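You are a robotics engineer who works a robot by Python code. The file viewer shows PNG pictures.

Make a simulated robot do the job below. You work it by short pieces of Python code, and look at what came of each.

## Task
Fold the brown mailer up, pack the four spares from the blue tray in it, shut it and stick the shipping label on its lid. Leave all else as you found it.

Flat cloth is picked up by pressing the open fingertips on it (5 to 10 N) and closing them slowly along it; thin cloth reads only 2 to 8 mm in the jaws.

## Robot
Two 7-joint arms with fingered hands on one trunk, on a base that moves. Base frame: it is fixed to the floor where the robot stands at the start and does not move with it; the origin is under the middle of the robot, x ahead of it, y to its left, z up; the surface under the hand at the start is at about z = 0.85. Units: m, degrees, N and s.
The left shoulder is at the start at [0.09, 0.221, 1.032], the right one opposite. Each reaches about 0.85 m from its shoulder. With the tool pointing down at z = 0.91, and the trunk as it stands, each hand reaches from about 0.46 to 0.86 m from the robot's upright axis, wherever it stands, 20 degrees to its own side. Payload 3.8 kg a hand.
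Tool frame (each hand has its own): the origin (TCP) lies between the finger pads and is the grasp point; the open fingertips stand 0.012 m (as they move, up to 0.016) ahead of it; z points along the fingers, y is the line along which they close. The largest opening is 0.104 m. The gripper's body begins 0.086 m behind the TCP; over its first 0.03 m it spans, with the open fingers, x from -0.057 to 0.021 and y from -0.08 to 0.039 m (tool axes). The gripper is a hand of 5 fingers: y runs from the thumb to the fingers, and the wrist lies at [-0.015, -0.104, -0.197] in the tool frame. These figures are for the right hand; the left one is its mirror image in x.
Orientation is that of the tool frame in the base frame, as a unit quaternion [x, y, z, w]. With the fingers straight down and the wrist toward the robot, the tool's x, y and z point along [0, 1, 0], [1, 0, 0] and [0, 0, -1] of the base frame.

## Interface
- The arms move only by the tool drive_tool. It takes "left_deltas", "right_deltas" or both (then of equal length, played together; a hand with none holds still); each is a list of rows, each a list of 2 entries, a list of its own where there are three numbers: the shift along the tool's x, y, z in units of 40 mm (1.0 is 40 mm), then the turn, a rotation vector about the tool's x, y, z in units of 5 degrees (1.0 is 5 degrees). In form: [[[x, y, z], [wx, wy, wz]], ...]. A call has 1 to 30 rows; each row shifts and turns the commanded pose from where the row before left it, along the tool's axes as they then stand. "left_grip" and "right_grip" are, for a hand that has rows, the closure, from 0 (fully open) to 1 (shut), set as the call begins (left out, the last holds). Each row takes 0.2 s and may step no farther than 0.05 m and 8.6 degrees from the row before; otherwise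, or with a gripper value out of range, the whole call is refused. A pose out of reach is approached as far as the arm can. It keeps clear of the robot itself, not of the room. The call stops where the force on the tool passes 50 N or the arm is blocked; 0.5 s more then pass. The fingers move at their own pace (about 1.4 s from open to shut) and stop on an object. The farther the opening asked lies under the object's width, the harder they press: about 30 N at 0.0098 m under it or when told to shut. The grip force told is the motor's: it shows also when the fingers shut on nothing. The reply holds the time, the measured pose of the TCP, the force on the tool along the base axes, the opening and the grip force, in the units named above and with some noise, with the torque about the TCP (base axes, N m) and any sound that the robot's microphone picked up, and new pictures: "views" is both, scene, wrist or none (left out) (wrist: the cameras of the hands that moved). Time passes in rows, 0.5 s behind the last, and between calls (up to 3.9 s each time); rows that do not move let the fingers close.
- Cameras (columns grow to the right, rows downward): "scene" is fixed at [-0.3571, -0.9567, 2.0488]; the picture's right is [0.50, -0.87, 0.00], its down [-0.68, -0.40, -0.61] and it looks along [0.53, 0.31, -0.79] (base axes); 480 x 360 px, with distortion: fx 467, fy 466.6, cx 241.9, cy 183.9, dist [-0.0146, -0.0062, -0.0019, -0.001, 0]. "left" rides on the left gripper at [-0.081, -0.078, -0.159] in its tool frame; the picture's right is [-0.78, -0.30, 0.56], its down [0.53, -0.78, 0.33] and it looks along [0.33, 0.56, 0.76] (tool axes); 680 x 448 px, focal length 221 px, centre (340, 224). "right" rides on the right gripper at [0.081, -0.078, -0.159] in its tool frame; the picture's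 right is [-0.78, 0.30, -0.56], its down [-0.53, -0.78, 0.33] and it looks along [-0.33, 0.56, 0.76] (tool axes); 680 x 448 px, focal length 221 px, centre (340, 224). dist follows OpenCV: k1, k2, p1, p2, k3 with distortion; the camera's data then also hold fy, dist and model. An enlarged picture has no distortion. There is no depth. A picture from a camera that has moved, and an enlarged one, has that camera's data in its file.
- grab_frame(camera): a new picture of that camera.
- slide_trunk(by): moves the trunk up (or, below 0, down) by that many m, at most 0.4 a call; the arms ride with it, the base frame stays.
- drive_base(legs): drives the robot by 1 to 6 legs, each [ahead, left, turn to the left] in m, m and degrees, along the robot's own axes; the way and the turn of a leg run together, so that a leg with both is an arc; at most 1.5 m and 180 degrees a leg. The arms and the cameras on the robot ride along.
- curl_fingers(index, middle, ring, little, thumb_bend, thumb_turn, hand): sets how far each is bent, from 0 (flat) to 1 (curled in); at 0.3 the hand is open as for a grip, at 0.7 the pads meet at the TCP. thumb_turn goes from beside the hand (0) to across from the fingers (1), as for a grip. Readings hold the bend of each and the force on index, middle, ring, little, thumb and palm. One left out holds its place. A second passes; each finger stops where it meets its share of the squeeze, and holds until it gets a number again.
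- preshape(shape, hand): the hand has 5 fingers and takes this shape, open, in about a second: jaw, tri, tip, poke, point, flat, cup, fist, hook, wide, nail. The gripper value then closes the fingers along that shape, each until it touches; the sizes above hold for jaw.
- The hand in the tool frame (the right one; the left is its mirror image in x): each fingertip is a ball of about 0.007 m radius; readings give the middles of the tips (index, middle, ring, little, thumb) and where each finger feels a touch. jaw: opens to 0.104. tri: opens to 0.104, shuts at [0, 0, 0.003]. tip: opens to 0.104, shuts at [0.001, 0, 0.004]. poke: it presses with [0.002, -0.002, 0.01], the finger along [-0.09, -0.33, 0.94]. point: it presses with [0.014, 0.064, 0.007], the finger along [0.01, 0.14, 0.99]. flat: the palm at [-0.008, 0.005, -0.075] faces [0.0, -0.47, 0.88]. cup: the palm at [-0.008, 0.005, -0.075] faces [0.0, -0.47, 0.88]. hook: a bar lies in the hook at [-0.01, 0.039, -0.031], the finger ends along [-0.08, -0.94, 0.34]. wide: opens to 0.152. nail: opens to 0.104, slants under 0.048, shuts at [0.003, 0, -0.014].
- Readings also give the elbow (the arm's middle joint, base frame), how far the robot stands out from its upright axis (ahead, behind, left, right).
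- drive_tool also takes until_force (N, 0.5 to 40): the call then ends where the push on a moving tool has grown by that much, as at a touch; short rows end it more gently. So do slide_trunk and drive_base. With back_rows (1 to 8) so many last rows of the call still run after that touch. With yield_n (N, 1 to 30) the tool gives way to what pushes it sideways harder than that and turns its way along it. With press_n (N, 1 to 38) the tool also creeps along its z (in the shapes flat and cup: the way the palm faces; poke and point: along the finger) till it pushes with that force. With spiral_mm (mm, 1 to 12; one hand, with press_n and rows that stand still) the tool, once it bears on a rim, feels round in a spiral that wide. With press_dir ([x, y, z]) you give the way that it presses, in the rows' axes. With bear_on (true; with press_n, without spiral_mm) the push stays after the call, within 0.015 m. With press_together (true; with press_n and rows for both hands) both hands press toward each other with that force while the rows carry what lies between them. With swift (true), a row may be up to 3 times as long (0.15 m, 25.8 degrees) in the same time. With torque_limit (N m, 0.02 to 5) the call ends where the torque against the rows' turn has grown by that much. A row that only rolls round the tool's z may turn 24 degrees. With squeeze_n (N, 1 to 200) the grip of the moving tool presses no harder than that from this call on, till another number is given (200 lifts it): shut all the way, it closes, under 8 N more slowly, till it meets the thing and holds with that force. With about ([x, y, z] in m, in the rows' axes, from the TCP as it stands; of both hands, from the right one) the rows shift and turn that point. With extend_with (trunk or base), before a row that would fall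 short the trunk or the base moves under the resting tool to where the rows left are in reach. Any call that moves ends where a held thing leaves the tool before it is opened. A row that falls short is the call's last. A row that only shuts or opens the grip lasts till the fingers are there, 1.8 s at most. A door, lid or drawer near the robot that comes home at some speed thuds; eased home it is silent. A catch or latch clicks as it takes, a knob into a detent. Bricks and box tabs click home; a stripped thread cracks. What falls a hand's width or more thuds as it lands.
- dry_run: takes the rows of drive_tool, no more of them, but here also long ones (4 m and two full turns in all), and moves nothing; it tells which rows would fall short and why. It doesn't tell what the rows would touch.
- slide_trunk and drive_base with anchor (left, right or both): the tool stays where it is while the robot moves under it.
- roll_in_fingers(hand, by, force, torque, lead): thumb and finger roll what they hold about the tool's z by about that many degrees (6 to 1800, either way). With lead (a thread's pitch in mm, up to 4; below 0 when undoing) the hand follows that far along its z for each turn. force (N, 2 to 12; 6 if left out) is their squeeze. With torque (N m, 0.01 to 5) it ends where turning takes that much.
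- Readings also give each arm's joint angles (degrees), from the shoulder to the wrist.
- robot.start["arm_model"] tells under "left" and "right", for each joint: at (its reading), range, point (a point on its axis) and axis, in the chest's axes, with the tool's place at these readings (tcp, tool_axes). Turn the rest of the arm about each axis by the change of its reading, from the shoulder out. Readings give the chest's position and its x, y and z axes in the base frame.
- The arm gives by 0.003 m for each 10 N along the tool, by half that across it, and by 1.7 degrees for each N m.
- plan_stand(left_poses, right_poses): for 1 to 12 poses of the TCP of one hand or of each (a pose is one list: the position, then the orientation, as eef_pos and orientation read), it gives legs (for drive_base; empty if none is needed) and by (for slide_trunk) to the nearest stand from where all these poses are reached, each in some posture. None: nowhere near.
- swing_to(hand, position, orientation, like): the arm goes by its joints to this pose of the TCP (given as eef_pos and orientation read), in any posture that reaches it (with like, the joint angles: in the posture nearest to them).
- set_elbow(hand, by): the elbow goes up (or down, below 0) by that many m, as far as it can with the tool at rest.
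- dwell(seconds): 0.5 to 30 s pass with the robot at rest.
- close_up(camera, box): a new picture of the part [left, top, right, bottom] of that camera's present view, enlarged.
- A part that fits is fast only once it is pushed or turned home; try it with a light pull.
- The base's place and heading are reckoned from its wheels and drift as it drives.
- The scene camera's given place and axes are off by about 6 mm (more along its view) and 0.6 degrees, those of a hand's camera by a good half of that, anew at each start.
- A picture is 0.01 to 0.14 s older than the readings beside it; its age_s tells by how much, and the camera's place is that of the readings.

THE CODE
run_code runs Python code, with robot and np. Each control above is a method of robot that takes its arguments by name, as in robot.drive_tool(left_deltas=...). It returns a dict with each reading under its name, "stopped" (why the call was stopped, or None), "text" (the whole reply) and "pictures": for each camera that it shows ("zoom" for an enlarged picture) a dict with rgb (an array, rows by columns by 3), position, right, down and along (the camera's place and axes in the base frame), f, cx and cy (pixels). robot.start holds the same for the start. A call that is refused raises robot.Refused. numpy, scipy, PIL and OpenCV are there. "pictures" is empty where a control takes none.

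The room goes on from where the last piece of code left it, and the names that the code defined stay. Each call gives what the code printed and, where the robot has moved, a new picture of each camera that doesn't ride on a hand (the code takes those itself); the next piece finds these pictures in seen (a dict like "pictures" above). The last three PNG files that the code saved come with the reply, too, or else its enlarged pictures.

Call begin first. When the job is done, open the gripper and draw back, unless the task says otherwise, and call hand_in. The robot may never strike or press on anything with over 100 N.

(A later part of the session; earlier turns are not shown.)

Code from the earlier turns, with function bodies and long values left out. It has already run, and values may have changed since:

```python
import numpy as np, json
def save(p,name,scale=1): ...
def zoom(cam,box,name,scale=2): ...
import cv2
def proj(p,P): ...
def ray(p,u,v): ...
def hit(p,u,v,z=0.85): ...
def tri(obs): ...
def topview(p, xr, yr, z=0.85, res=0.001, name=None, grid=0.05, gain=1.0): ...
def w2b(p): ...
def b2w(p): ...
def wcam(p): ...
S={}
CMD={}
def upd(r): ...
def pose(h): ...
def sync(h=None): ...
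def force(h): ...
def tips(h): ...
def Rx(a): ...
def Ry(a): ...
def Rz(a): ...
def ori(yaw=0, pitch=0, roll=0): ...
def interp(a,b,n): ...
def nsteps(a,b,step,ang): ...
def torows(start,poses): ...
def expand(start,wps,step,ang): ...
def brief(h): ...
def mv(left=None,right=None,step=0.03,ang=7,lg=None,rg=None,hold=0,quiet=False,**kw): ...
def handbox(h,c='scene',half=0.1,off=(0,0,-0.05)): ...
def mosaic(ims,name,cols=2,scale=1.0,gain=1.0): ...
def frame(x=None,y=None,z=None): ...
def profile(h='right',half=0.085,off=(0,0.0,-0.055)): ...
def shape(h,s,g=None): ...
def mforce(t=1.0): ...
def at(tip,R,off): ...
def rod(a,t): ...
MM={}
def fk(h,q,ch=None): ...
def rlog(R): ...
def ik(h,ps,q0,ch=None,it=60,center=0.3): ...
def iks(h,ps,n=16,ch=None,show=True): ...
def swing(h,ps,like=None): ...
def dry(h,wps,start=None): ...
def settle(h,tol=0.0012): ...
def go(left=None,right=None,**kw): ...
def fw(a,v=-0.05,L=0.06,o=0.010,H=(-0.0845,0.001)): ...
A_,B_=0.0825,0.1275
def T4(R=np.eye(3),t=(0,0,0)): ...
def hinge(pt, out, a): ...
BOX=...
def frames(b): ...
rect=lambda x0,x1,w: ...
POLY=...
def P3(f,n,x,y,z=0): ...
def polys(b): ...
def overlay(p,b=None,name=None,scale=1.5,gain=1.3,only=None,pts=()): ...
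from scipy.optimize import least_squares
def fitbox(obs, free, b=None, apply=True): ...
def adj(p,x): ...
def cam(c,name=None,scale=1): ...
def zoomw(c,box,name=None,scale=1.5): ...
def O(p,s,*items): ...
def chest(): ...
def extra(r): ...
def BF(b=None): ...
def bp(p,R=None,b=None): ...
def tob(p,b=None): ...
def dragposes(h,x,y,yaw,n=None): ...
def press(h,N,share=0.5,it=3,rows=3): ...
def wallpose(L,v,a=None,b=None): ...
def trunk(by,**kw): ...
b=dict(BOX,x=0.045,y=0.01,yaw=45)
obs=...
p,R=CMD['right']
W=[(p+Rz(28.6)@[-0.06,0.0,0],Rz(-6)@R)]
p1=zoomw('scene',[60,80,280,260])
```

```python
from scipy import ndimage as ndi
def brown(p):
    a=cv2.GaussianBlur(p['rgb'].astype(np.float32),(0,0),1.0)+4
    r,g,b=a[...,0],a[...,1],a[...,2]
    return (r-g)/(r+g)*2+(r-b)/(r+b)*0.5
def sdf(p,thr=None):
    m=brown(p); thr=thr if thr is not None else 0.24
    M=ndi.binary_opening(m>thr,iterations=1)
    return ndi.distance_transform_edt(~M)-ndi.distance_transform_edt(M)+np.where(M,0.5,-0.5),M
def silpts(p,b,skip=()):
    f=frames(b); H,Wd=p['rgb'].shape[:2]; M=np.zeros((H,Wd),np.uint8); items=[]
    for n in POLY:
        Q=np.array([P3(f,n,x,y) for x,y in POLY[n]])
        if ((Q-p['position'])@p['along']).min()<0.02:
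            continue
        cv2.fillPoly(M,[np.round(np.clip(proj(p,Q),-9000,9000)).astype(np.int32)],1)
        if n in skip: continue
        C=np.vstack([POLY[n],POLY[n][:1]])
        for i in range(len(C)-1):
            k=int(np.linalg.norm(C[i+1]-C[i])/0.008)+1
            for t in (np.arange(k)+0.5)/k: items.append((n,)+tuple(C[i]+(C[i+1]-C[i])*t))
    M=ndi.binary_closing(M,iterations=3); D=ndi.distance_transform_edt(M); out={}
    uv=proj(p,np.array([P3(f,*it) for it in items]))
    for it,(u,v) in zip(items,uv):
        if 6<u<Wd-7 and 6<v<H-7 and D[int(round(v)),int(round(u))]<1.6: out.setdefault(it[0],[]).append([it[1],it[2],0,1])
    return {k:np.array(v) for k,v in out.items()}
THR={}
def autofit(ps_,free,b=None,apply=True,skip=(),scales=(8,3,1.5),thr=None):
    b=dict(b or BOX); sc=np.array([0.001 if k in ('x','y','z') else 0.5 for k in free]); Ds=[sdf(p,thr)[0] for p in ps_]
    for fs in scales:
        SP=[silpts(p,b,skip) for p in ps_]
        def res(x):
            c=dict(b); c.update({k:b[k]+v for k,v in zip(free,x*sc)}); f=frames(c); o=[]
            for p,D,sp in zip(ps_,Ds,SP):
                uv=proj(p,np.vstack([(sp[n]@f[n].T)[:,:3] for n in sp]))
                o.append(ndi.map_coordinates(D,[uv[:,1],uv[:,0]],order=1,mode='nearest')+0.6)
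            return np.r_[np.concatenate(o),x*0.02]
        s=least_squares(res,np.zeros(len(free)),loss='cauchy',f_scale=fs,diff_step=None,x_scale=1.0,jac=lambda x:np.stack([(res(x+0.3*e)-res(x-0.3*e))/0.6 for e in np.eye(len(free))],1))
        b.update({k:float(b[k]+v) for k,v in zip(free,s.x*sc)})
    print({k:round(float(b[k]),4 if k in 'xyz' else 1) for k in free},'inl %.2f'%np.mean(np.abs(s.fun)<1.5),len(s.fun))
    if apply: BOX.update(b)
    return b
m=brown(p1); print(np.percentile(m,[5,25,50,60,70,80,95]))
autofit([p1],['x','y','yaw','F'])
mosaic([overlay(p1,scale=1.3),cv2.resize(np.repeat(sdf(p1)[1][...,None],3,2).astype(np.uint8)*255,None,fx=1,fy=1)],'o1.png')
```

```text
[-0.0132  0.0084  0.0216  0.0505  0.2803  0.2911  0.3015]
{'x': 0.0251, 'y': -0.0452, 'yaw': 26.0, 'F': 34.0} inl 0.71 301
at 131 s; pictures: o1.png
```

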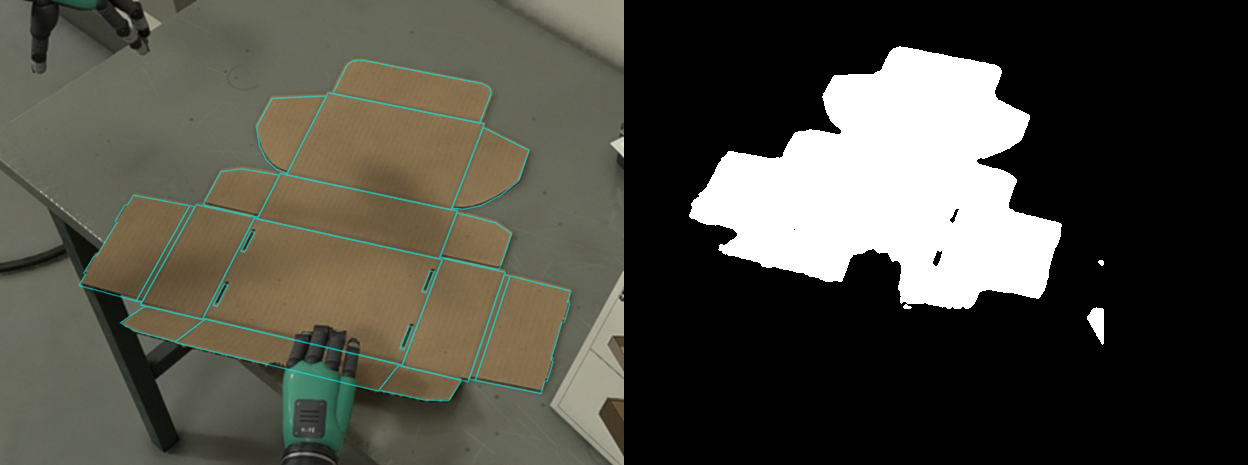

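```python
def sdf(p,thr=None):
    m=brown(p); thr=thr if thr is not None else 0.16
    M=ndi.binary_opening(m>thr,iterations=1)
    return ndi.distance_transform_edt(~M)-ndi.distance_transform_edt(M)+np.where(M,0.5,-0.5),M
from scipy.optimize import brentq
MCP=np.array([(0.012,0.029,-0.081),(-0.009,0.031,-0.084),(-0.029,0.026,-0.088),(-0.047,0.014,-0.088),(0.0,-0.022,-0.095)])
LNK=np.array([(0.048,0.026,0.016),(0.05,0.032,0.016),(0.05,0.032,0.016),(0.0445,0.022,0.016),(0.051,0.034,0.021)])
FN=['index','middle','ring','little','thumb']
def handspheres(h,ft=None):
    ft=np.array(S[h+'_fingertips'] if ft is None else ft,float).copy()
    if h=='left': ft[:,0]*=-1
    out=[]
    for i in range(5):
        m=MCP[i];L=LNK[i];d=ft[i]-m;D=np.linalg.norm(d);e=d/D
        n=np.cross([1,0,0],e)*(1 if i<4 else -1); n/=np.linalg.norm(n)
        ch_=lambda b:np.cumsum([[0,0]]+[[L[k]*np.cos(k*b),L[k]*np.sin(k*b)] for k in range(3)],0)
        b=0 if D>=L.sum() else (brentq(lambda b:np.linalg.norm(ch_(b)[-1])-D,0,2.0) if np.linalg.norm(ch_(2.0)[-1])<D else 2.0)
        c=ch_(b); a=np.arctan2(c[-1,1],c[-1,0]); c=c@np.array([[np.cos(a),-np.sin(a)],[np.sin(a),np.cos(a)]])*D/np.linalg.norm(c[-1])
        J=m+c[:,:1]*e+c[:,1:]*n
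        rr=[(0.0095,0.0085),(0.0085,0.008),(0.008,0.007)] if i<4 else [(0.015,0.012),(0.0105,0.0085),(0.0085,0.0075)]
        for k in range(3):
            for t in np.linspace(0,1,5-k)[:-1]: out.append((*(J[k]+(J[k+1]-J[k])*t),rr[k][0]+(rr[k][1]-rr[k][0])*t,FN[i]+str(k)))
        out.append((*J[3],0.0075,FN[i]+'Tip'))
    for x in (-0.04,-0.017,0.006):
        for t in np.linspace(0,1,6): out.append((x,-0.048+0.07*t,-0.114+0.03*t,0.017,'palm'))
    out+=[(-0.015,-0.055,-0.135,0.032,'flange'),(-0.015,-0.075,-0.16,0.036,'flange'),(-0.015,-0.104,-0.197,0.055,'wrist'),(0.085,-0.086,-0.17,0.025,'cam'),(0.05,-0.085,-0.17,0.01,'cam')]
    C=np.array([o[:3] for o in out]); 
    if h=='left': C[:,0]*=-1
    return C,np.array([o[3] for o in out]),np.array([o[4] for o in out])
def polydist(Q,poly):
    a=poly;b=np.roll(poly,-1,0);ab=b-a
    t=np.clip(((Q[:,None,:2]-a)*ab).sum(-1)/(ab*ab).sum(-1),0,1); d=np.linalg.norm(Q[:,None,:2]-a-t[...,None]*ab,axis=-1).min(1)
    x,y=Q[:,:1],Q[:,1:2]; ins=(((a[:,1]>y)!=(b[:,1]>y))&(x<ab[:,0]*(y-a[:,1])/(ab[:,1]+1e-12)+a[:,0])).sum(1)%2==1
    return np.hypot(np.where(ins,0,d),Q[:,2])
def quadT(o,x,y):
    o,x,y=map(np.array,(o,x,y)); ex=(x-o)/np.linalg.norm(x-o); ey=(y-o)-ex*np.dot(y-o,ex); ey/=np.linalg.norm(ey); T=T4(np.stack([ex,ey,np.cross(ex,ey)],1),o)
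    px=np.array([np.dot(x-o,ex),0]); py=np.array([np.dot(y-o,ex),np.dot(y-o,ey)]); return T,np.array([(0,0),px,px+py,py])
ENV={'table':quadT((-0.113,0.485,-0.0015),(0.58,0.49,-0.0015),(-0.097,-0.81,-0.0015)),
     'cardF':quadT((0.08,-0.365,0),(0.028,-0.79,0),(0.178,-0.38,0.30)),'cardB':quadT((0.271,-0.39,0),(0.22,-0.81,0),(0.178,-0.38,0.30)),
     'wall':quadT((0.58,1,0),(0.595,-1.2,0),(0.58,1,1.5))}
def clear(h,ps,b=None,ft=None,lim=0.012,sph=None,env=True):
    C,r,nm=sph or handspheres(h,ft); Wp=ps[0]+C@ps[1].T; f=frames(b or BOX); o=[]
    items=[(n,f[n],POLY[n]) for n in POLY]+([(n,)+ENV[n] for n in ENV] if env else [])
    for n,T,pl_ in items:
        d=polydist((Wp-T[:3,3])@T[:3,:3],pl_)-r-0.0015; i=np.argmin(d)
        if d[i]<lim:
            s='%s:%s %.0f'%(n,nm[i],d[i]*1000)
            oth=[j for j in np.argsort(d) if nm[j][:4]!=nm[i][:4] and d[j]<lim]
            if oth: s+='(%s %.0f)'%(nm[oth[0]],d[oth[0]]*1000)
            o.append((d[i],s))
    return ', '.join(s for _,s in sorted(o))
def drawhand(im,p,h,ps=None,scale=1.5,ft=None,col=(255,80,80)):
    ps=ps or pose(h); C,r,nm=handspheres(h,ft); Wp=ps[0]+C@ps[1].T; uv=(proj(p,Wp)+0.5)*scale-0.5; z=(Wp-p['position'])@p['along']
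    for (u,v),rr,zz in zip(uv,r,z):
        if zz>0.03: cv2.circle(im,(int(u),int(v)),int(rr/zz*p['f']*scale),col,1,cv2.LINE_AA)
    return im
print(clear('right',pose('right')))
def curl(h,**k):
    r=upd(robot.curl_fingers(hand=h,**k)); extra(r); upd(robot.dwell(seconds=0.8)); print(h,S[h+'_bend'],S[h+'_fingertips'])
shape('left','flat'); upd(robot.dwell(seconds=0.8)); print(S['left_bend'],S['left_fingertips'])
curl('left',index=0,middle=0,ring=0,little=0,thumb_bend=0,thumb_turn=0)
curl('left',thumb_bend=0.6,thumb_turn=0)
curl('left',thumb_bend=1,thumb_turn=0)
curl('left',thumb_bend=1,thumb_turn=0.4)
curl('left',thumb_bend=0,thumb_turn=1)
```

```text
table:thumbTip 2
[0.01, 0.0, 0.0, 0.02, 0.7, 0.0] [[-0.012, 0.0938, -0.021], [0.01, 0.1056, -0.0192], [0.0331, 0.0978, -0.0231], [0.0544, 0.0748, -0.0342], [-0.0397, 0.057, -0.0465]]
left [0.0, 0.0, 0.0, 0.0, 0.0, 0.02] [[-0.0118, 0.0959, -0.0252], [0.01, 0.1056, -0.0192], [0.0331, 0.0978, -0.0231], [0.0542, 0.0774, -0.038], [-0.1061, -0.0464, -0.0894]]
left [0.0, 0.0, 0.0, 0.0, 0.4, 0.1] [[-0.0118, 0.0959, -0.0252], [0.01, 0.1056, -0.0192], [0.0331, 0.0978, -0.0231], [0.0542, 0.0774, -0.038], [-0.0965, 0.0058, -0.0691]]
left [0.0, 0.0, 0.0, 0.0, 0.98, 0.0] [[-0.0118, 0.0959, -0.0252], [0.01, 0.1056, -0.0192], [0.0331, 0.0978, -0.0231], [0.0542, 0.0774, -0.038], [-0.0397, 0.0432, -0.0539]]
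left [0.0, 0.0, 0.0, 0.0, 0.98, 0.06] [[-0.0118, 0.0959, -0.0252], [0.01, 0.1056, -0.0192], [0.0331, 0.0978, -0.0231], [0.0542, 0.0774, -0.038], [-0.0377, 0.0408, -0.0485]]
left [0.0, 0.0, 0.0, 0.01, 0.05, 0.73] [[-0.0118, 0.0959, -0.0252], [0.01, 0.1056, -0.0192], [0.0331, 0.0978, -0.0231], [0.0555, 0.0757, -0.0354], [-0.0389, -0.079, -0.0137]]
at 143 s; pictures: scene
```

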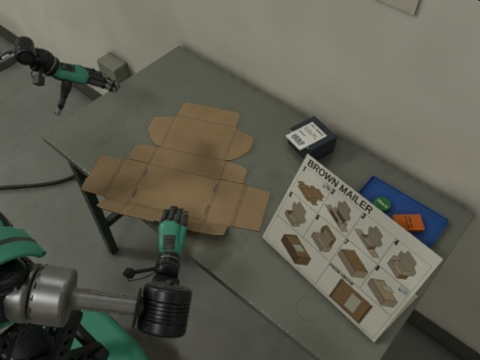

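```python
p,R=CMD['right']
mv(right=[(p-0.05*R[:,2],R),(p-0.05*R[:,2]+[0.0,0,0.05],R),(np.array([-0.04,-0.12,0.19]),ori(40,25))],step=0.025)
print(chest())
def chest_at(z):
    u=np.interp(z,[0.07,0.193,0.351,0.423,0.53],[-0.42,-0.486,-0.541,-0.5567,-0.56]); a=np.interp(z,[0.07,0.193,0.351,0.423,0.53],[26,16.4,5.1,0.3,0])
    return np.array([u,0,z]),Ry(a)
curl('left',thumb_bend=0,thumb_turn=0)
LI=np.array(S['left_fingertips'][0])
def bat(tip,R,off,b=None):
    P,Rw=bp(tip,R,b); return (P-Rw@off,Rw)
def kw_(a,v=0.10,L=0.115,o=0.010):
    a=np.radians(a); return np.array([A_+L*np.cos(a)+o*np.sin(a),v,0.0015+L*np.sin(a)-o*np.cos(a)])
Lin0=bat([A_+0.115,0.225,0.016],ori(-90,25),LI); Lin1=bat([A_+0.115,0.10,0.016],ori(-90,25),LI)
Lend=bat(kw_(118),ori(-90,32),LI)
Rh=bp([-0.03,0.04,0.012],ori(20,0)); Rrock=bp([-0.19,-0.03,0.03],ori(20,0))
for z in (0.42,0.33,0.25):
    print('z',z)
    for h,ps_,q0 in (('left',Lin0,[53,30,-57,92,42,-63,21]),('left',Lin1,[53,30,-57,92,42,-63,21]),('left',Lend,[53,30,-57,92,42,-63,21]),('right',Rh,[53,30,-57,92,42,-63,21]),('right',Rrock,[53,30,-57,92,42,-63,21])):
        q,e,mg,pts=ik(h,ps_,q0,chest_at(z)); print('  ',h,np.round(q),round(e,4),round(mg),'elb',np.round(pts[3],2))
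```

```text
R p [-0.038  -0.121   0.1913] err [ 2.  -1.   1.3] 0.2deg F [0.4 0.3 0.7] w 0.0414 gf 0.1 ff [0.0, 0.0, 0.0, 0.1, 0.1, 0.1] q [122, 57, -142, 119, -6, -12, 105]
(array([-0.5579, -0.0013,  0.426 ]), array([[ 0.9995, -0.0019,  0.0331],
       [ 0.0019,  1.    , -0.0004],
       [-0.0331,  0.0005,  0.9995]]))
left [0.0, 0.0, 0.0, 0.01, 0.04, 0.43] [[-0.0118, 0.0959, -0.0252], [0.01, 0.1056, -0.0192], [0.0331, 0.0978, -0.0231], [0.0555, 0.0757, -0.0354], [-0.0799, -0.0702, -0.0392]]
z 0.42
   left [  58.   22.  -35.    2.  113.  -77. -115.] 0.0667 0 elb [-0.27  0.32  0.29]
   left [  49.   20.  -38.   27.  112.  -61. -100.] 0.083 25 elb [-0.29  0.3   0.25]
   left [ 26.  37. -35.  76. 113. -47. -80.] 0.0 51 elb [-0.39  0.38  0.21]
   right [ 49.  30. -68.  85.  52. -49.   5.] 0.0 53 elb [-0.31 -0.34  0.25]
   right [ 31.  63. -58. 117.  55. -44.   5.] 0.0 27 elb [-0.42 -0.47  0.29]
z 0.33
   left [  63.   30.  -32.   17.  109.  -78. -103.] 0.0 15 elb [-0.26  0.35  0.2 ]
   left [  71.   15.  -34.    6.  107.  -70. -102.] 0.0117 4 elb [-0.23  0.28  0.22]
   left [ 34.  49. -36.  95. 111. -43. -63.] 0.0 49 elb [-0.38  0.43  0.16]
   right [ 60.  35. -65. 100.  54. -60.  12.] 0.0 44 elb [-0.28 -0.37  0.19]
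   right [ 40.  70. -49. 130.  63. -54.   9.] 0.0 14 elb [-0.41 -0.49  0.24]
z 0.25
   left [ 55.  47. -30.  58. 114. -72. -80.] 0.0 43 elb [-0.31  0.43  0.11]
   left [ 63.  35. -38.  54. 108. -64. -74.] 0.0 51 elb [-0.26  0.37  0.1 ]
   left [ 41.  58. -32. 108. 109. -43. -49.] 0.0 36 elb [-0.36  0.46  0.11]
   right [ 75.  39. -64. 110.  61. -69.  19.] 0.0 34 elb [-0.25 -0.38  0.14]
   right [ 50.  76. -39. 139.  74. -62.  13.] 0.0 5 elb [-0.39 -0.5   0.19]
at 147 s; pictures: scene
```

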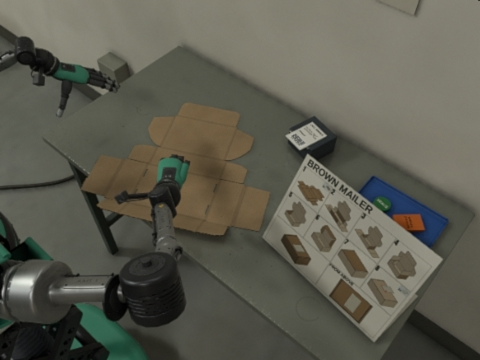

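```python
ps=(np.array([-0.03,-0.12,0.19]),ori(55,5)); q,e,mg,_=ik('right',ps,[53,50,-57,92,62,-63,11]); print(np.round(q),e,mg)
q0=np.array(S['right_joint angles']); print([np.round(fk('right',q0+(q-q0)*t)[0],2) for t in np.linspace(0,1,5)])
swing('right',ps,q)
go(left=[([0.03,0.28,0.2],ori(-45,15))])
trunk(-0.14,anchor='both'); brief('left'); brief('right')
mv(right=[CMD['right']],rg=0.4,hold=2); print(S['left_fingertips'],S['right_fingertips'])
LI=np.array(S['left_fingertips'][0]); RM=np.array(S['right_fingertips'][1])
YL=-85
Lin0=bat([A_+0.115,0.225,0.016],ori(YL,25),LI); Lin1=bat([A_+0.115,0.10,0.016],ori(YL,25),LI)
print('in0',clear('left',Lin0))
rock=dict(BOX,ty=-12,F=22); rock['x']+= 0; rock['z']=0.0015+A_*np.sin(np.radians(12)); print('in1',clear('left',Lin1,rock))
Rh=bp([-0.03,0.04,0.0135],ori(20,0))
for a in (20,40,60,90,110,120):
    print(a,clear('left',bat(kw_(a),ori(YL,min(32,22+a/6)),LI),dict(BOX,K=a)),' | ',clear('right',Rh,dict(BOX,K=a),env=False))
```

```text
[ 59.  52. -58. 103.  80. -59. -12.] 2.8248107210408827e-16 40.9166340652731
[array([-0.04, -0.12,  0.19]), array([ 0.01, -0.1 ,  0.21]), array([ 0.02, -0.11,  0.21]), array([ 0.01, -0.11,  0.19]), array([-0.03, -0.12,  0.19])]
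R p [-0.0292 -0.1192  0.1899] err [ 0.8  0.8 -0.1] 0.3deg F [0.3 0.7 0.2] w 0.0414 gf 0.0 ff [0.0, 0.0, 0.0, 0.0, 0.0, 0.1] q [59, 51, -56, 103, 80, -60, -12]
L p [0.029  0.2783 0.2003] err [-1.  -1.7  0.3] 0.1deg F [-0.7  0.4  0.5] w 0.1680 gf 0.2 ff [0.0, 0.0, 0.0, 0.0, 0.0, 0.0] q [41, 55, -28, 88, 90, -59, -35]
chest [-0.5216 -0.002   0.2843]
L p [0.0298 0.2807 0.2003] err [0. 0. 0.] 0.0deg F [0.3 0.7 0.2] w 0.1680 gf 0.2 ff [0.1, 0.1, 0.1, 0.0, 0.1, 0.0] q [60, 60, -23, 96, 92, -74, -22]
R p [-0.0293 -0.1204  0.1912] err [0. 0. 0.] 0.0deg F [ 0.1 -0.3  0. ] w 0.0414 gf 0.1 ff [0.0, 0.1, 0.0, 0.0, 0.1, 0.0] q [78, 51, -46, 110, 87, -77, -3]
R p [-0.0298 -0.1204  0.1889] err [-0.4  0.  -2.3] 0.0deg F [-0.7 -0.1  0.5] w 0.0609 gf 0.0 ff [0.1, 0.0, 0.1, 0.0, 0.1, 0.0] q [77, 51, -46, 110, 87, -77, -3]
[[-0.0118, 0.0959, -0.0252], [0.0104, 0.1057, -0.0201], [0.0331, 0.0978, -0.0231], [0.0555, 0.0757, -0.0354], [-0.107, -0.0458, -0.0904]] [[0.0061, 0.0382, 0.0044], [-0.0108, 0.0381, 0.0039], [-0.0274, 0.0382, 0.0], [-0.0424, 0.0407, -0.0112], [-0.0004, -0.0388, 0.0027]]
in0 table:ringTip 7(thumbTip 8)
in1 table:ringTip 7(thumbTip 8), dL:index0 11(palm 12)
20 dL:ring0 -10(middle0 -9), lid:index2 -9(middle1 1)  |  base:indexTip -1(middleTip -1), F:thumbTip 10
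40 dL:index1 -9(middle0 -5), lid:index2 -8(middle1 9)  |  base:indexTip -1(middleTip -1), F:thumbTip 10
60 dL:index1 -9(palm 2), lid:index2 -5  |  base:indexTip -1(middleTip -1), F:thumbTip 10
90 dL:index0 -7(palm 2), lid:index2 -1  |  base:indexTip -1(middleTip -1), F:thumbTip 10
110 dL:index0 -3(palm 4), lid:indexTip 1  |  base:indexTip -1(middleTip -1), F:thumbTip 10
120 dL:index0 -0(palm 5), lid:indexTip 1  |  base:indexTip -1(middleTip -1), lid:palm 1(ring0 7), F:thumbTip 10, K:ring1 10
at 156 s; pictures: scene
```

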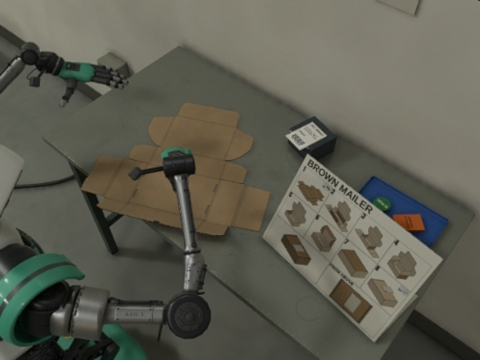

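```python
Rk=ori(20,0)
Wr=[bat([-0.143,-0.04,0.10],Rk,RM),bat([-0.143,-0.04,0.06],Rk,RM)]
Wl=[bat([A_+0.115,0.27,0.09],ori(YL,25),LI),bat([A_+0.115,0.235,0.02],ori(YL,25),LI)]
ok=dry('right',Wr+[bat([-0.143,-0.04,0.02],Rk,RM)])&dry('left',Wl+[Lin1])
if ok:
    go(left=Wl,right=Wr)
    mv(right=[bat([-0.145,-0.04,0.02],Rk,RM)],step=0.005,until_force=8)
    print(mforce(),tob(tips('right')[1]))
    p1=zoomw('scene',[60,80,280,260]); p2=cam('left'); mosaic([overlay(p1,rock,scale=1.25),overlay(p2,rock,scale=1)],'o1.png')
```

```text
right 4 every row is in reach
left 6 every row is in reach
L p [ 0.0709  0.3234 -0.0438] err [ 0.5 -0.6 -0.4] 0.4deg F [-0.6  0.3  0.1] w 0.1680 gf 0.0 ff [0.1, 0.0, 0.0, 0.1, 0.1, 0.0] q [45, 43, -20, 58, 106, -70, -79]
R p [-0.1183 -0.164   0.0636] err [ 1.8 -0.2 -0.3] 0.2deg F [ 0.6 -0.2 -1.4] w 0.0612 gf 0.0 ff [0.1, 0.0, 0.0, 0.0, 0.0, 0.0] q [57, 74, -48, 134, 77, -61, 10]
R p [-0.1212 -0.164   0.024 ] err [0.6 0.6 0.1] 0.3deg F [-0.1 -0.1  2.4] w 0.0611 gf 0.0 ff [0.2, 1.7, 0.1, 0.1, 0.1, 0.0] q [52, 75, -50, 133, 71, -56, 10]
{'left': array([-0.2 , -0.03,  0.03]), 'right': array([ 0.16, -0.2 ,  1.62])} [-0.143  -0.0394  0.0206]
at 163 s; pictures: scene, o1.png
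```

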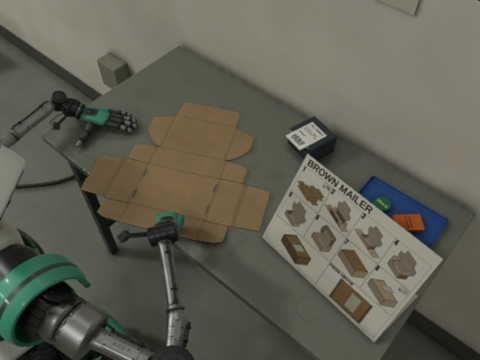

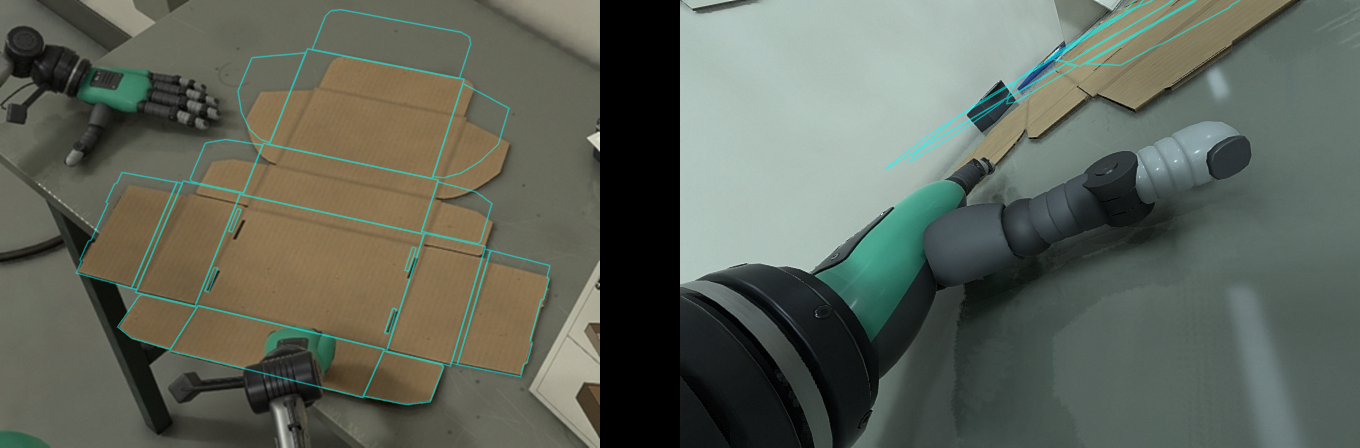

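```python
mv(right=[bat([-0.145,-0.04,0.075],Rk,RM)],step=0.01)
p1=zoomw('scene',[60,80,280,260]); autofit([p1],['x','y','yaw','F']); overlay(p1,name='o1.png',scale=1.3)
def wallpose(L,v,a=None,b=None,pitch=None,yaw=0):
    b=b or BOX; a=b['F'] if a is None else a; ar=np.radians(a)
    return bp([-A_-L*np.cos(ar),v,0.0015+L*np.sin(ar)],ori(yaw,90-a if pitch is None else pitch),b)
W=[bp([-0.17,-0.02,0.06],ori(15,35)),wallpose(0.105,0.02,pitch=62,yaw=10),wallpose(0.105,0.10,pitch=62,yaw=10),wallpose(0.05,0.10,pitch=62,yaw=10)]
W.append((W[-1][0]+[0,0,0.075],W[-1][1]))
dry('right',W)
for w in W: 
    q,e,mg,pts=ik('right',w,[20,40,-50,110,20,20,0]); print(np.round(q),round(e,3),round(mg),np.round(pts[5],2))
```

```text
R p [-0.1197 -0.1647  0.0789] err [ 2.2 -0.  -0. ] 0.4deg F [-0.5  0.2  0.3] w 0.0632 gf 0.0 ff [0.0, 0.1, 0.0, 0.0, 0.0, 0.0] q [58, 74, -45, 134, 79, -63, 10]
{'x': 0.028, 'y': -0.0442, 'yaw': 26.0, 'F': 15.5} inl 0.91 306
right 8 every row is in reach
[-20.  68.   8. 143.  47. -20.  13.] 0.0 1 [-0.26 -0.28  0.16]
[-28.  51. -11. 135.  42.  19. -12.] 0.0 9 [-0.32 -0.25  0.03]
[-29.  36. -22. 138.  33.  11. -22.] 0.0 6 [-0.35 -0.18  0.03]
[-16.  29. -27. 130.  30.   6. -18.] 0.0 14 [-0.31 -0.15  0.02]
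[-17.  24. -22. 142.  21.  -9. -10.] 0.0 2 [-0.31 -0.15  0.09]
at 164 s; pictures: scene, o1.png
```

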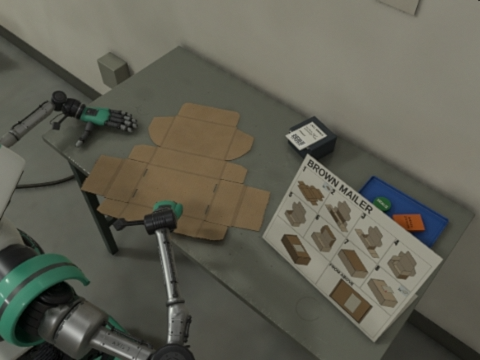

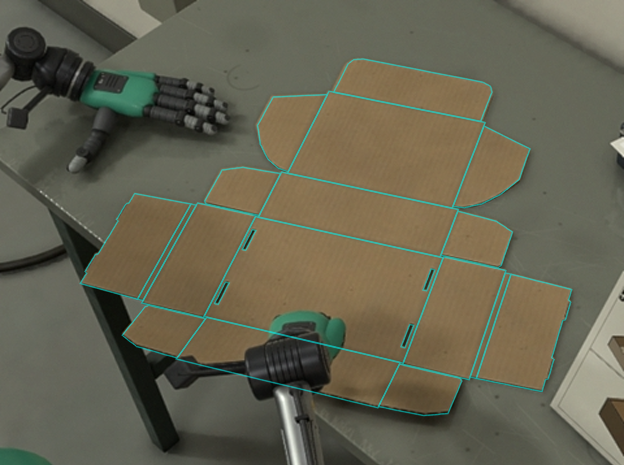

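```python
W=[bp([-0.17,-0.02,0.065],ori(15,35)),wallpose(0.108,0.02,pitch=70,yaw=8),wallpose(0.108,0.095,pitch=70,yaw=8),wallpose(0.052,0.095,pitch=70,yaw=8)]
W[1]=(W[1][0]+[0,0,0.015],W[1][1])
mv(right=[CMD['right']],rg=0.55,hold=1,quiet=True)
for w in expand(CMD['right'],W,0.04,15): print(clear('right',w,lim=0.008))
up=(W[-1][0]+[0,0,0.07],W[-1][1])
dry('right',W+[up])
```

```text
right 9 every row is in reach
at 165 s; pictures: scene
```

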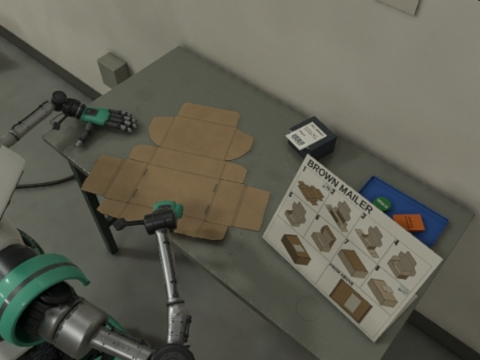

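```python
go(right=W[:3],step=0.02); mv(right=W[3:],step=0.012)
mv(right=[CMD['right']],rg=1,squeeze_n=15,hold=3)
up=(W[-1][0]+[0,0,0.07],W[-1][1])
mv(right=[up],step=0.008); print(mforce())
p1=zoomw('scene',[60,80,280,260]); p2=cam('left')
b=autofit([p1],['x','y','z','yaw','tx','ty','F'],b=dict(BOX,z=0.05,ty=7,tx=3,F=25),apply=False)
mosaic([overlay(p1,b,scale=1.25),overlay(p2,b,scale=1)],'o1.png')
print(clear('left',Lin0,b),'|',clear('left',Lin1,b))
```

```text
R p [-0.1809 -0.0417  0.0302] err [ 0.5 -1.1 -0.2] 0.5deg F [ 0.  -0.1 -0.6] w 0.0470 gf 0.1 ff [0.1, 0.1, 0.0, 0.0, 0.0, 0.1] q [33, 64, -89, 133, -99, -59, 126]
R p [-0.1323 -0.0163  0.0144] err [ 0.5  0.6 -1. ] 0.4deg F [ 1.1 -0.3 -0.7] w 0.0470 gf 0.3 ff [0.0, 0.1, 0.0, 0.0, 0.1, 0.0] q [36, 56, -86, 124, -95, -55, 127]
R p [-0.1322 -0.0161  0.0149] err [ 0.7  0.8 -0.5] 0.3deg F [ 1.3 -0.1  1.4] w 0.0015 gf 14.9 ff [5.0, 6.3, 2.9, 0.2, 12.2, 0.0] q [36, 56, -86, 124, -95, -54, 126]
R p [-0.134  -0.0195  0.0849] err [-1.2 -2.5 -0.5] 0.4deg F [ 0.5  0.2 -1.2] w 0.0000 gf 14.7 ff [6.5, 4.4, 0.8, 0.1, 12.4, 0.1] q [40, 61, -82, 137, -83, -51, 117]
{'left': array([ 0.05, -0.01,  0.17]), 'right': array([ 0.05, -0.1 , -0.82])}
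{'x': 0.0196, 'y': -0.0484, 'z': 0.0455, 'yaw': 25.2, 'tx': 5.9, 'ty': 4.8, 'F': 23.7} inl 0.87 311
table:ringTip 7(thumbTip 8) | dL:ring0 -7(palm -5), lid:index1 3(ring2 4), table:ringTip 7(thumbTip 8)
at 178 s; pictures: scene, o1.png
```

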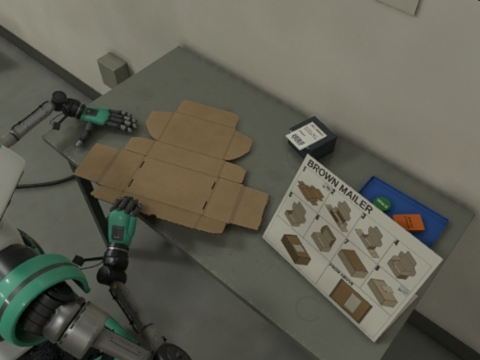

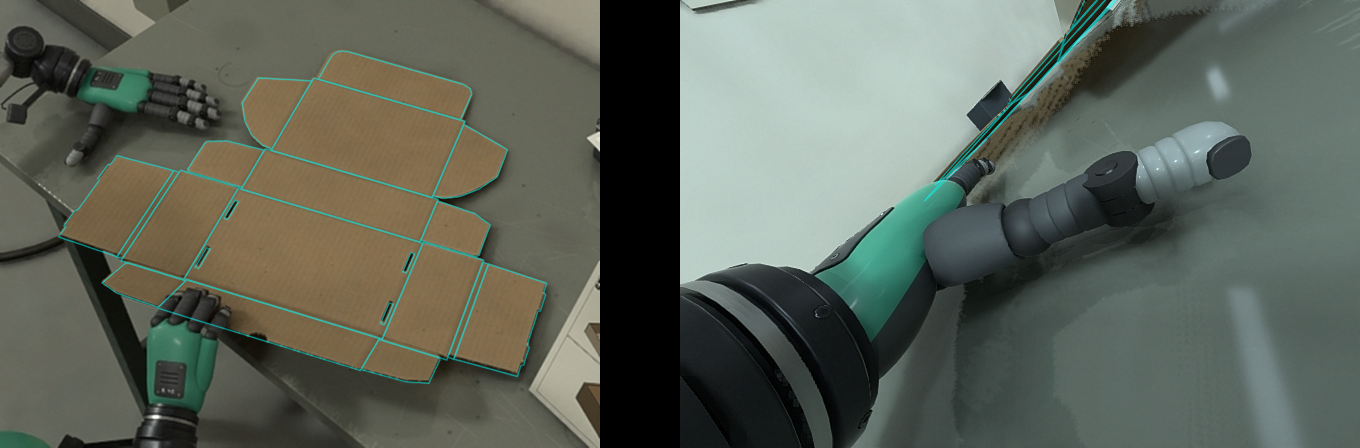

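```python
BOX.update(x=0.024,y=-0.047,yaw=25.4)
Lin1=bat([A_+0.115,0.105,0.015],ori(YL,25),LI)
mv(left=[bat([A_+0.115,0.21,0.015],ori(YL,25),LI),Lin1],step=0.008,until_force=5)
mv(right=[(W[-1][0]+[0,0,0.004],W[-1][1])],step=0.008); print(mforce())
mv(right=[CMD['right']],rg=0.55,hold=2)
p1=zoomw('scene',[60,80,280,260]); p2=cam('left')
b=autofit([p1],['x','y','z','yaw','tx','ty','F'],b=dict(BOX,z=0.013,ty=-8,tx=0,F=15),apply=False)
mosaic([overlay(p1,b,scale=1.25),overlay(p2,b,scale=1)],'o1.png')
```

```text
L p [ 0.1294  0.203  -0.0487] err [ 0.4 -1.3 -0.3] 0.1deg F [-0.3  0.5 -0.5] w 0.1680 gf 0.2 ff [0.1, 0.2, 0.0, 0.1, 0.0, 0.0] q [55, 29, -27, 52, 97, -63, -74]
R p [-0.1319 -0.019   0.0223] err [ 0.9 -2.1  2.9] 0.6deg F [-0.   0.1  1.3] w 0.0013 gf 14.9 ff [5.3, 5.3, 4.2, 0.1, 14.0, 0.0] q [36, 57, -85, 126, -94, -54, 126]
{'left': array([ 0.11,  0.02, -0.59]), 'right': array([-0.06, -0.17,  0.78])}
R p [-0.1325 -0.0204  0.0223] err [ 0.3 -3.5  2.9] 0.4deg F [0.  0.3 1.2] w 0.0467 gf 0.0 ff [0.1, 0.0, 0.0, 0.1, 0.0, 0.0] q [36, 57, -85, 126, -94, -54, 126]
{'x': 0.0269, 'y': -0.0524, 'z': 0.0191, 'yaw': 25.6, 'tx': 5.1, 'ty': -1.5, 'F': 18.5} inl 0.82 314
at 189 s; pictures: scene, o1.png
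```

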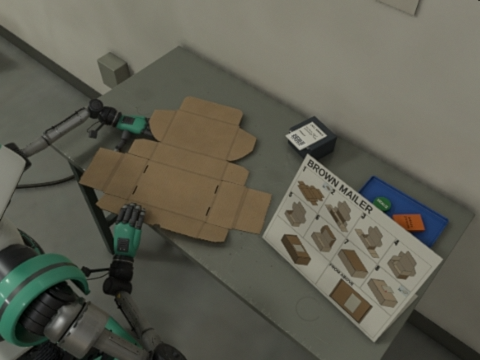

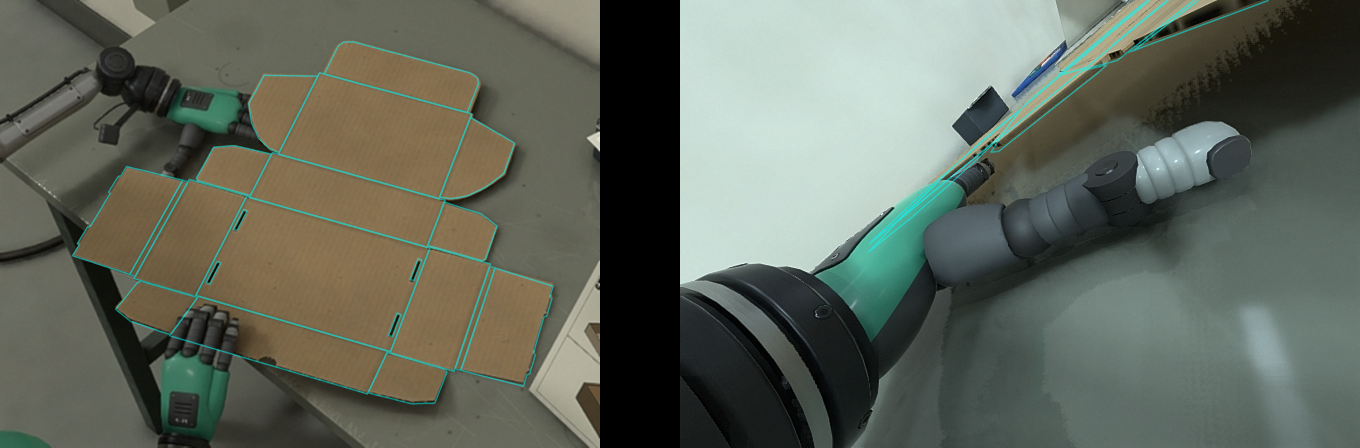

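```python
BOX.update(x=0.027,y=-0.051,yaw=25.6,F=16)
print(tob(tips('left')))
sync('right'); p,R=CMD['right']
Rh=bp([-0.033,0.035,0.0135],ori(20,2))
Wr=[(p-0.055*R[:,2],R),bp([-0.17,0.03,0.09],ori(10,50)),bp([-0.06,0.0,0.14],ori(20,30))]
print(dry('right',Wr),dry('right',Wr+[(Rh[0]+[0,0,0.07],Rh[1]),Rh]))
for w in expand(CMD['right'],Wr,0.04,15): print(clear('right',w,b,lim=0.008),end=';')
```

```text
[[0.1968 0.1071 0.0153]
 [0.2151 0.0985 0.0114]
 [0.2415 0.1091 0.0133]
 [0.2617 0.1361 0.0151]
 [0.0888 0.2556 0.0136]]
right 5 right hand would fall short: row 3, 4, 5 (row 3: joint 4 at its end (1 is at the shoulder); short by 0.037 m and 10.0 degrees; another posture of the arm reaches the last pose; with extend_with the robot looks for a place from which the rows are in reach)
right 8 right hand would fall short: row 3, 4, 5 (row 3: joint 4 at its end (1 is at the shoulder); short by 0.037 m and 10.0 degrees; another posture of the arm reaches the last pose; with extend_with the robot looks for a place from which the rows are in reach)
False False
F:indexTip 4(middleTip 6);;;;;;;;
at 189 s; pictures: scene
```

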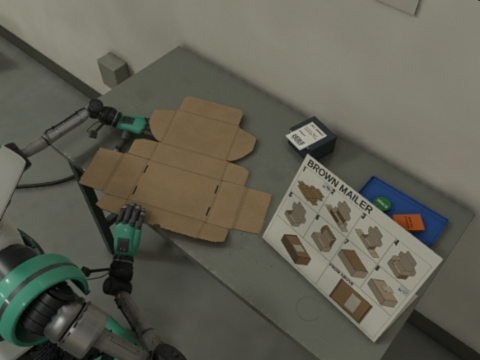

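```python
def wd(h,ps):
    c,C=chest(); sh=c+C@MM[h]['pt'][1]; w=ps[0]+ps[1]@np.array([-0.015 if h=='right' else 0.015,-0.104,-0.197]); return np.linalg.norm(w-sh)
def chk(h,Wp,b=None,lim=0.008,ft=None,step=0.02):
    sph=handspheres(h,ft); E=expand(CMD[h],Wp,step,8); d=[wd(h,w) for w in E]; print(h,'wrist dist %.3f..%.3f'%(min(d),max(d)))
    for i,w in enumerate(E):
        s=clear(h,w,b,lim=lim,sph=sph)
        if s: print('  ',i,'/',len(E),s)
    return dry(h,Wp)
Wr=[(p-0.05*R[:,2],R),bp([-0.19,0.0,0.03],ori(25,65)),bp([-0.185,-0.03,0.085],ori(35,55)),bp([-0.07,-0.02,0.12],ori(30,35))]
chk('right',Wr,b); dry('right',Wr+[(Rh[0]+[0,0,0.07],Rh[1]),Rh])
```

```text
right wrist dist 0.298..0.359
   0 / 19 F:indexTip 4(middleTip 6)
   1 / 19 F:indexTip 5(middleTip 7)
   2 / 19 F:indexTip 8
   3 / 19 F:indexTip 8
   5 / 19 F:middleTip 8
right 6 right hand would fall short: row 4, 5, 6 (row 4: joint 7 at its end (1 is at the shoulder); short by 0.061 m and 14.0 degrees; another posture of the arm reaches the last pose; with extend_with the robot looks for a place from which the rows are in reach)
right 10 right hand would fall short: row 4, 5, 6, 7, 8, 9, 10 (row 4: joint 7 at its end (1 is at the shoulder); short by 0.061 m and 14.0 degrees; another posture of the arm reaches the last pose; with extend_with the robot looks for a place from which the rows are in reach)
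at 189 s; pictures: scene
```

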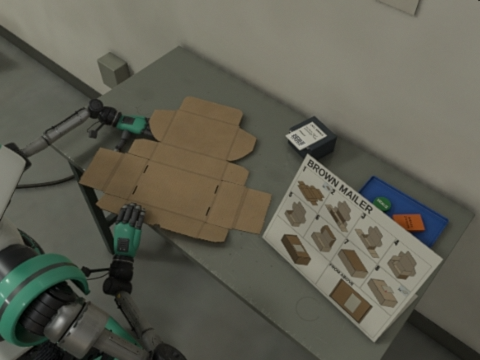

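```python
for Wr in ([(p-0.05*R[:,2],R),bp([-0.19,0.02,0.04],ori(8,70)),bp([-0.17,-0.02,0.075],ori(12,35)),bp([-0.07,-0.01,0.11],ori(15,15))],
           [(p-0.05*R[:,2],R),bp([-0.19,0.02,0.04],ori(8,70)),bp([-0.17,0.0,0.085],ori(8,65)),bp([-0.05,0.0,0.13],ori(0,50))]):
    chk('right',Wr,b); ok=dry('right',Wr+[(Rh[0]+[0,0,0.07],Rh[1]),Rh])
    if ok: break
```

```text
right wrist dist 0.240..0.343
   0 / 18 F:indexTip 4(middleTip 6)
   1 / 18 F:indexTip 5(middleTip 7)
   2 / 18 F:indexTip 8
right 7 right hand would fall short: row 4, 5, 6 (row 4: joint 4 at its end (1 is at the shoulder); short by 0.005 m and 3.0 degrees; another posture of the arm reaches the last pose; with extend_with the robot looks for a place from which the rows are in reach)
right 9 right hand would fall short: row 4, 5, 6 (row 4: joint 4 at its end (1 is at the shoulder); short by 0.005 m and 3.0 degrees; another posture of the arm reaches the last pose; with extend_with the robot looks for a place from which the rows are in reach)
right wrist dist 0.264..0.323
   0 / 17 F:indexTip 4(middleTip 6)
   1 / 17 F:indexTip 5(middleTip 7)
   2 / 17 F:indexTip 8
right 5 every row is in reach
right 10 every row is in reach
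at 189 s; pictures: scene
```

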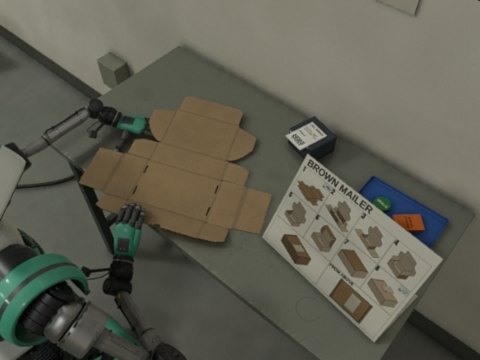

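```python
go(right=Wr+[(Rh[0]+[0,0,0.05],Rh[1])],step=0.025)
Lin2=bat([A_+0.115,0.105,0.016],ori(-92,25),LI)
if dry('left',[Lin2]): mv(left=[Lin2],step=0.005,ang=2); print(tob(tips('left')))
mv(right=[CMD['right']],rg=0.4,hold=1,quiet=True)
mv(right=[(Rh[0]-[0,0,0.002],Rh[1])],step=0.004,until_force=10)
press('right',20,share=0.35)
print(mforce(),tob(tips('right')))
p1=zoomw('scene',[60,80,280,260]); p3=cam('right')
autofit([p1],['x','y','yaw','K','lid','F'],b=dict(BOX,K=12))
mosaic([overlay(p1,scale=1.25),overlay(p3,scale=1)],'o1.png')
```

```text
R p [-0.0177 -0.0323  0.0635] err [0.2 1.4 0. ] 0.3deg F [-1.   0.3 -0.2] w 0.0467 gf 0.1 ff [0.0, 0.0, 0.0, 0.0, 0.1, 0.0] q [98, 45, -91, 110, 72, -52, 25]
left 1 every row is in reach
L p [ 0.1404  0.201  -0.0488] err [ 0.4 -2.6 -1.4] 0.3deg F [-0.1 -0.  -0.9] w 0.1686 gf 0.1 ff [0.1, 0.6, 0.0, 0.0, 0.0, 0.0] q [65, 23, -27, 32, 98, -72, -87]
[[0.1976 0.1018 0.0149]
 [0.216  0.0908 0.0122]
 [0.2403 0.0983 0.0151]
 [0.2647 0.1231 0.0156]
 [0.1069 0.2619 0.0133]]
R p [-0.0174 -0.0319  0.0165] err [0.5 1.8 5. ] 0.6deg F [ 0.3 -1.2  7.6] w 0.0614 gf 0.1 ff [0.1, 3.4, 0.0, 0.0, 4.0, 0.1] q [92, 44, -93, 108, 66, -48, 27]
   >> right_still pressing with: 20
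   >> right_still pressing with: 20
   >> right_still pressing with: 20
R p [-0.0146 -0.0296  0.0145] err [0. 0. 0.] 0.0deg F [-0.4 -0.4 21.8] w 0.0584 gf 0.5 ff [11.1, 3.8, 0.0, 0.1, 6.3, 0.1] q [93, 42, -93, 106, 69, -50, 25]
{'left': array([ 0.11,  1.48, -2.69]), 'right': array([-0.19, -0.51, 20.87])} [[ 0.0046  0.0548  0.0115]
 [ 0.01    0.0391  0.0113]
 [ 0.0178  0.0249  0.0142]
 [ 0.0204  0.0118  0.0257]
 [-0.0635  0.0251  0.012 ]]
{'x': 0.0264, 'y': -0.0661, 'yaw': 23.3, 'K': 14.7, 'lid': -0.7, 'F': 20.1} inl 0.82 310
at 206 s; pictures: scene, o1.png
```

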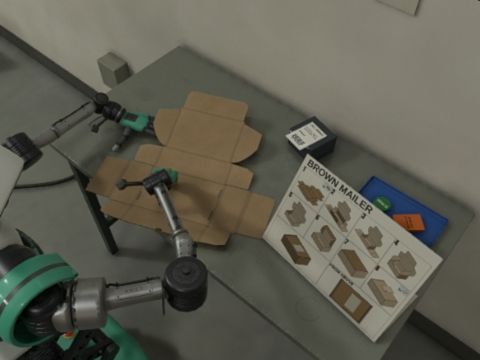

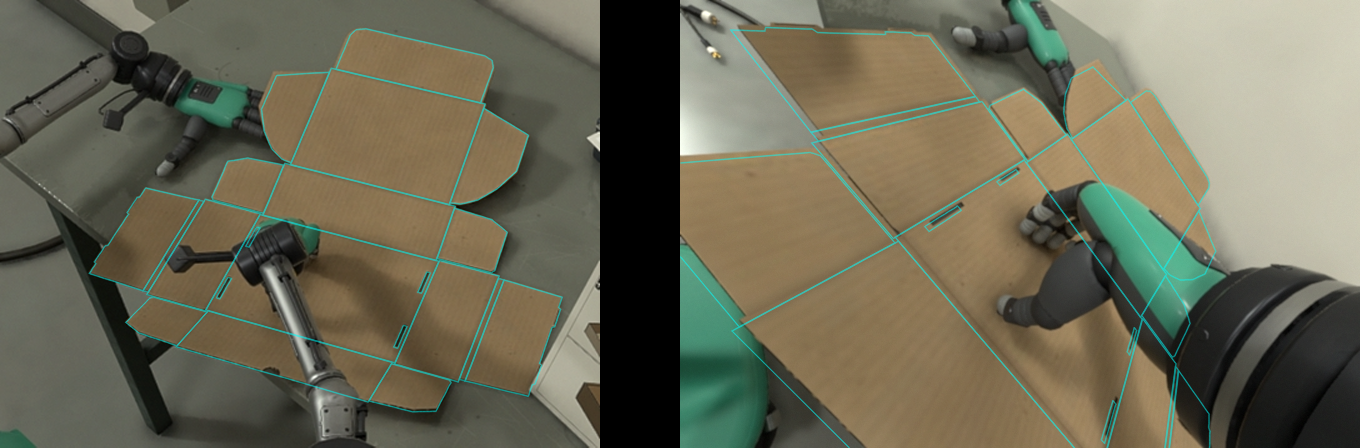

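```python
sync('left'); print(tob(tips('left')))
def Karc(a): return bat(kw_(a,v=0.098),ori(np.interp(a,[20,70],[-90,-98]),np.interp(a,[15,40],[25,41])),LI)
for a in (20,30,40,60,90,110,120):
    print(a,clear('left',Karc(a),dict(BOX,K=a)),' | ',clear('right',pose('right'),dict(BOX,K=a),env=False))
dry('left',[Karc(a) for a in range(20,121,10)])
```

```text
[[0.1965 0.1234 0.0215]
 [0.2183 0.1137 0.0146]
 [0.2401 0.1225 0.0165]
 [0.2635 0.1483 0.017 ]
 [0.0999 0.2805 0.0146]]
20 dL:palm -11(middle0 -10), lid:index2 -8(middle1 2)  |  base:middleTip 1(indexTip 1)
30 dL:index0 -10(middle0 0), lid:index2 -9(middle1 8)  |  base:middleTip 1(indexTip 1)
40 dL:index1 -8(palm 9), lid:index2 -8, table:wrist 11  |  base:middleTip 1(indexTip 1)
60 lid:index2 -4, dL:index2 -3  |  base:middleTip 1(indexTip 1)
90 lid:indexTip 1, dL:index2 2  |  base:middleTip 1(indexTip 1)
110 lid:indexTip 3, dL:index2 6  |  base:middleTip 1(indexTip 1)
120 lid:indexTip 3, dL:index2 7  |  lid:palm -6(ring0 0), base:middleTip 1(indexTip 1), K:ring0 3(middle0 8), tuck:wrist 10
left 11 every row is in reach
at 206 s; pictures: scene
```

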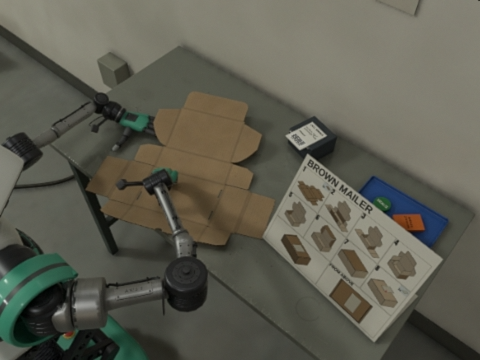

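```python
mv(right=[CMD['right']],hold=3,press_n=25,bear_on=True,quiet=True)
for a0,a1 in ((15,25),(25,40),(40,60)):
    mv(left=[Karc(a) for a in np.arange(a0+5,a1+1,5)],step=0.008,ang=3,quiet=True); print(a1,mforce(),S['left_finger forces'],S['right_finger forces'])
p1=zoomw('scene',[60,60,280,260]); p3=cam('right')
autofit([p1],['x','y','yaw','K','lid','dL'],b=dict(BOX,K=60))
mosaic([overlay(p1,scale=1.25),overlay(p3,scale=1)],'o1.png')
```

```text
>> right_still pressing with: 25
   >> right_still pressing with: 25
25 {'left': array([ 0.96,  0.19, -2.17]), 'right': array([-0.3 , -0.33, 26.01])} [2.6, 0.0, 0.1, 0.0, 0.0, 0.0] [12.8, 3.9, 0.0, 0.0, 8.9, 0.1]
   >> right_still pressing with: 25
40 {'left': array([ 1.56,  0.71, -2.13]), 'right': array([ 0.23,  0.15, 24.08])} [2.7, 0.1, 0.0, 0.0, 0.0, 0.0] [12.7, 3.8, 0.0, 0.0, 8.1, 0.0]
   >> right_still pressing with: 25
60 {'left': array([ 1.56,  0.54, -1.65]), 'right': array([ 0.18, -0.14, 24.1 ])} [2.2, 0.1, 0.0, 0.0, 0.0, 0.1] [12.3, 3.6, 0.0, 0.0, 8.2, 0.0]
{'x': 0.026, 'y': -0.0662, 'yaw': 23.3, 'K': 49.7, 'lid': 11.4, 'dL': 4.9} inl 0.90 312
at 217 s; pictures: scene, o1.png
```

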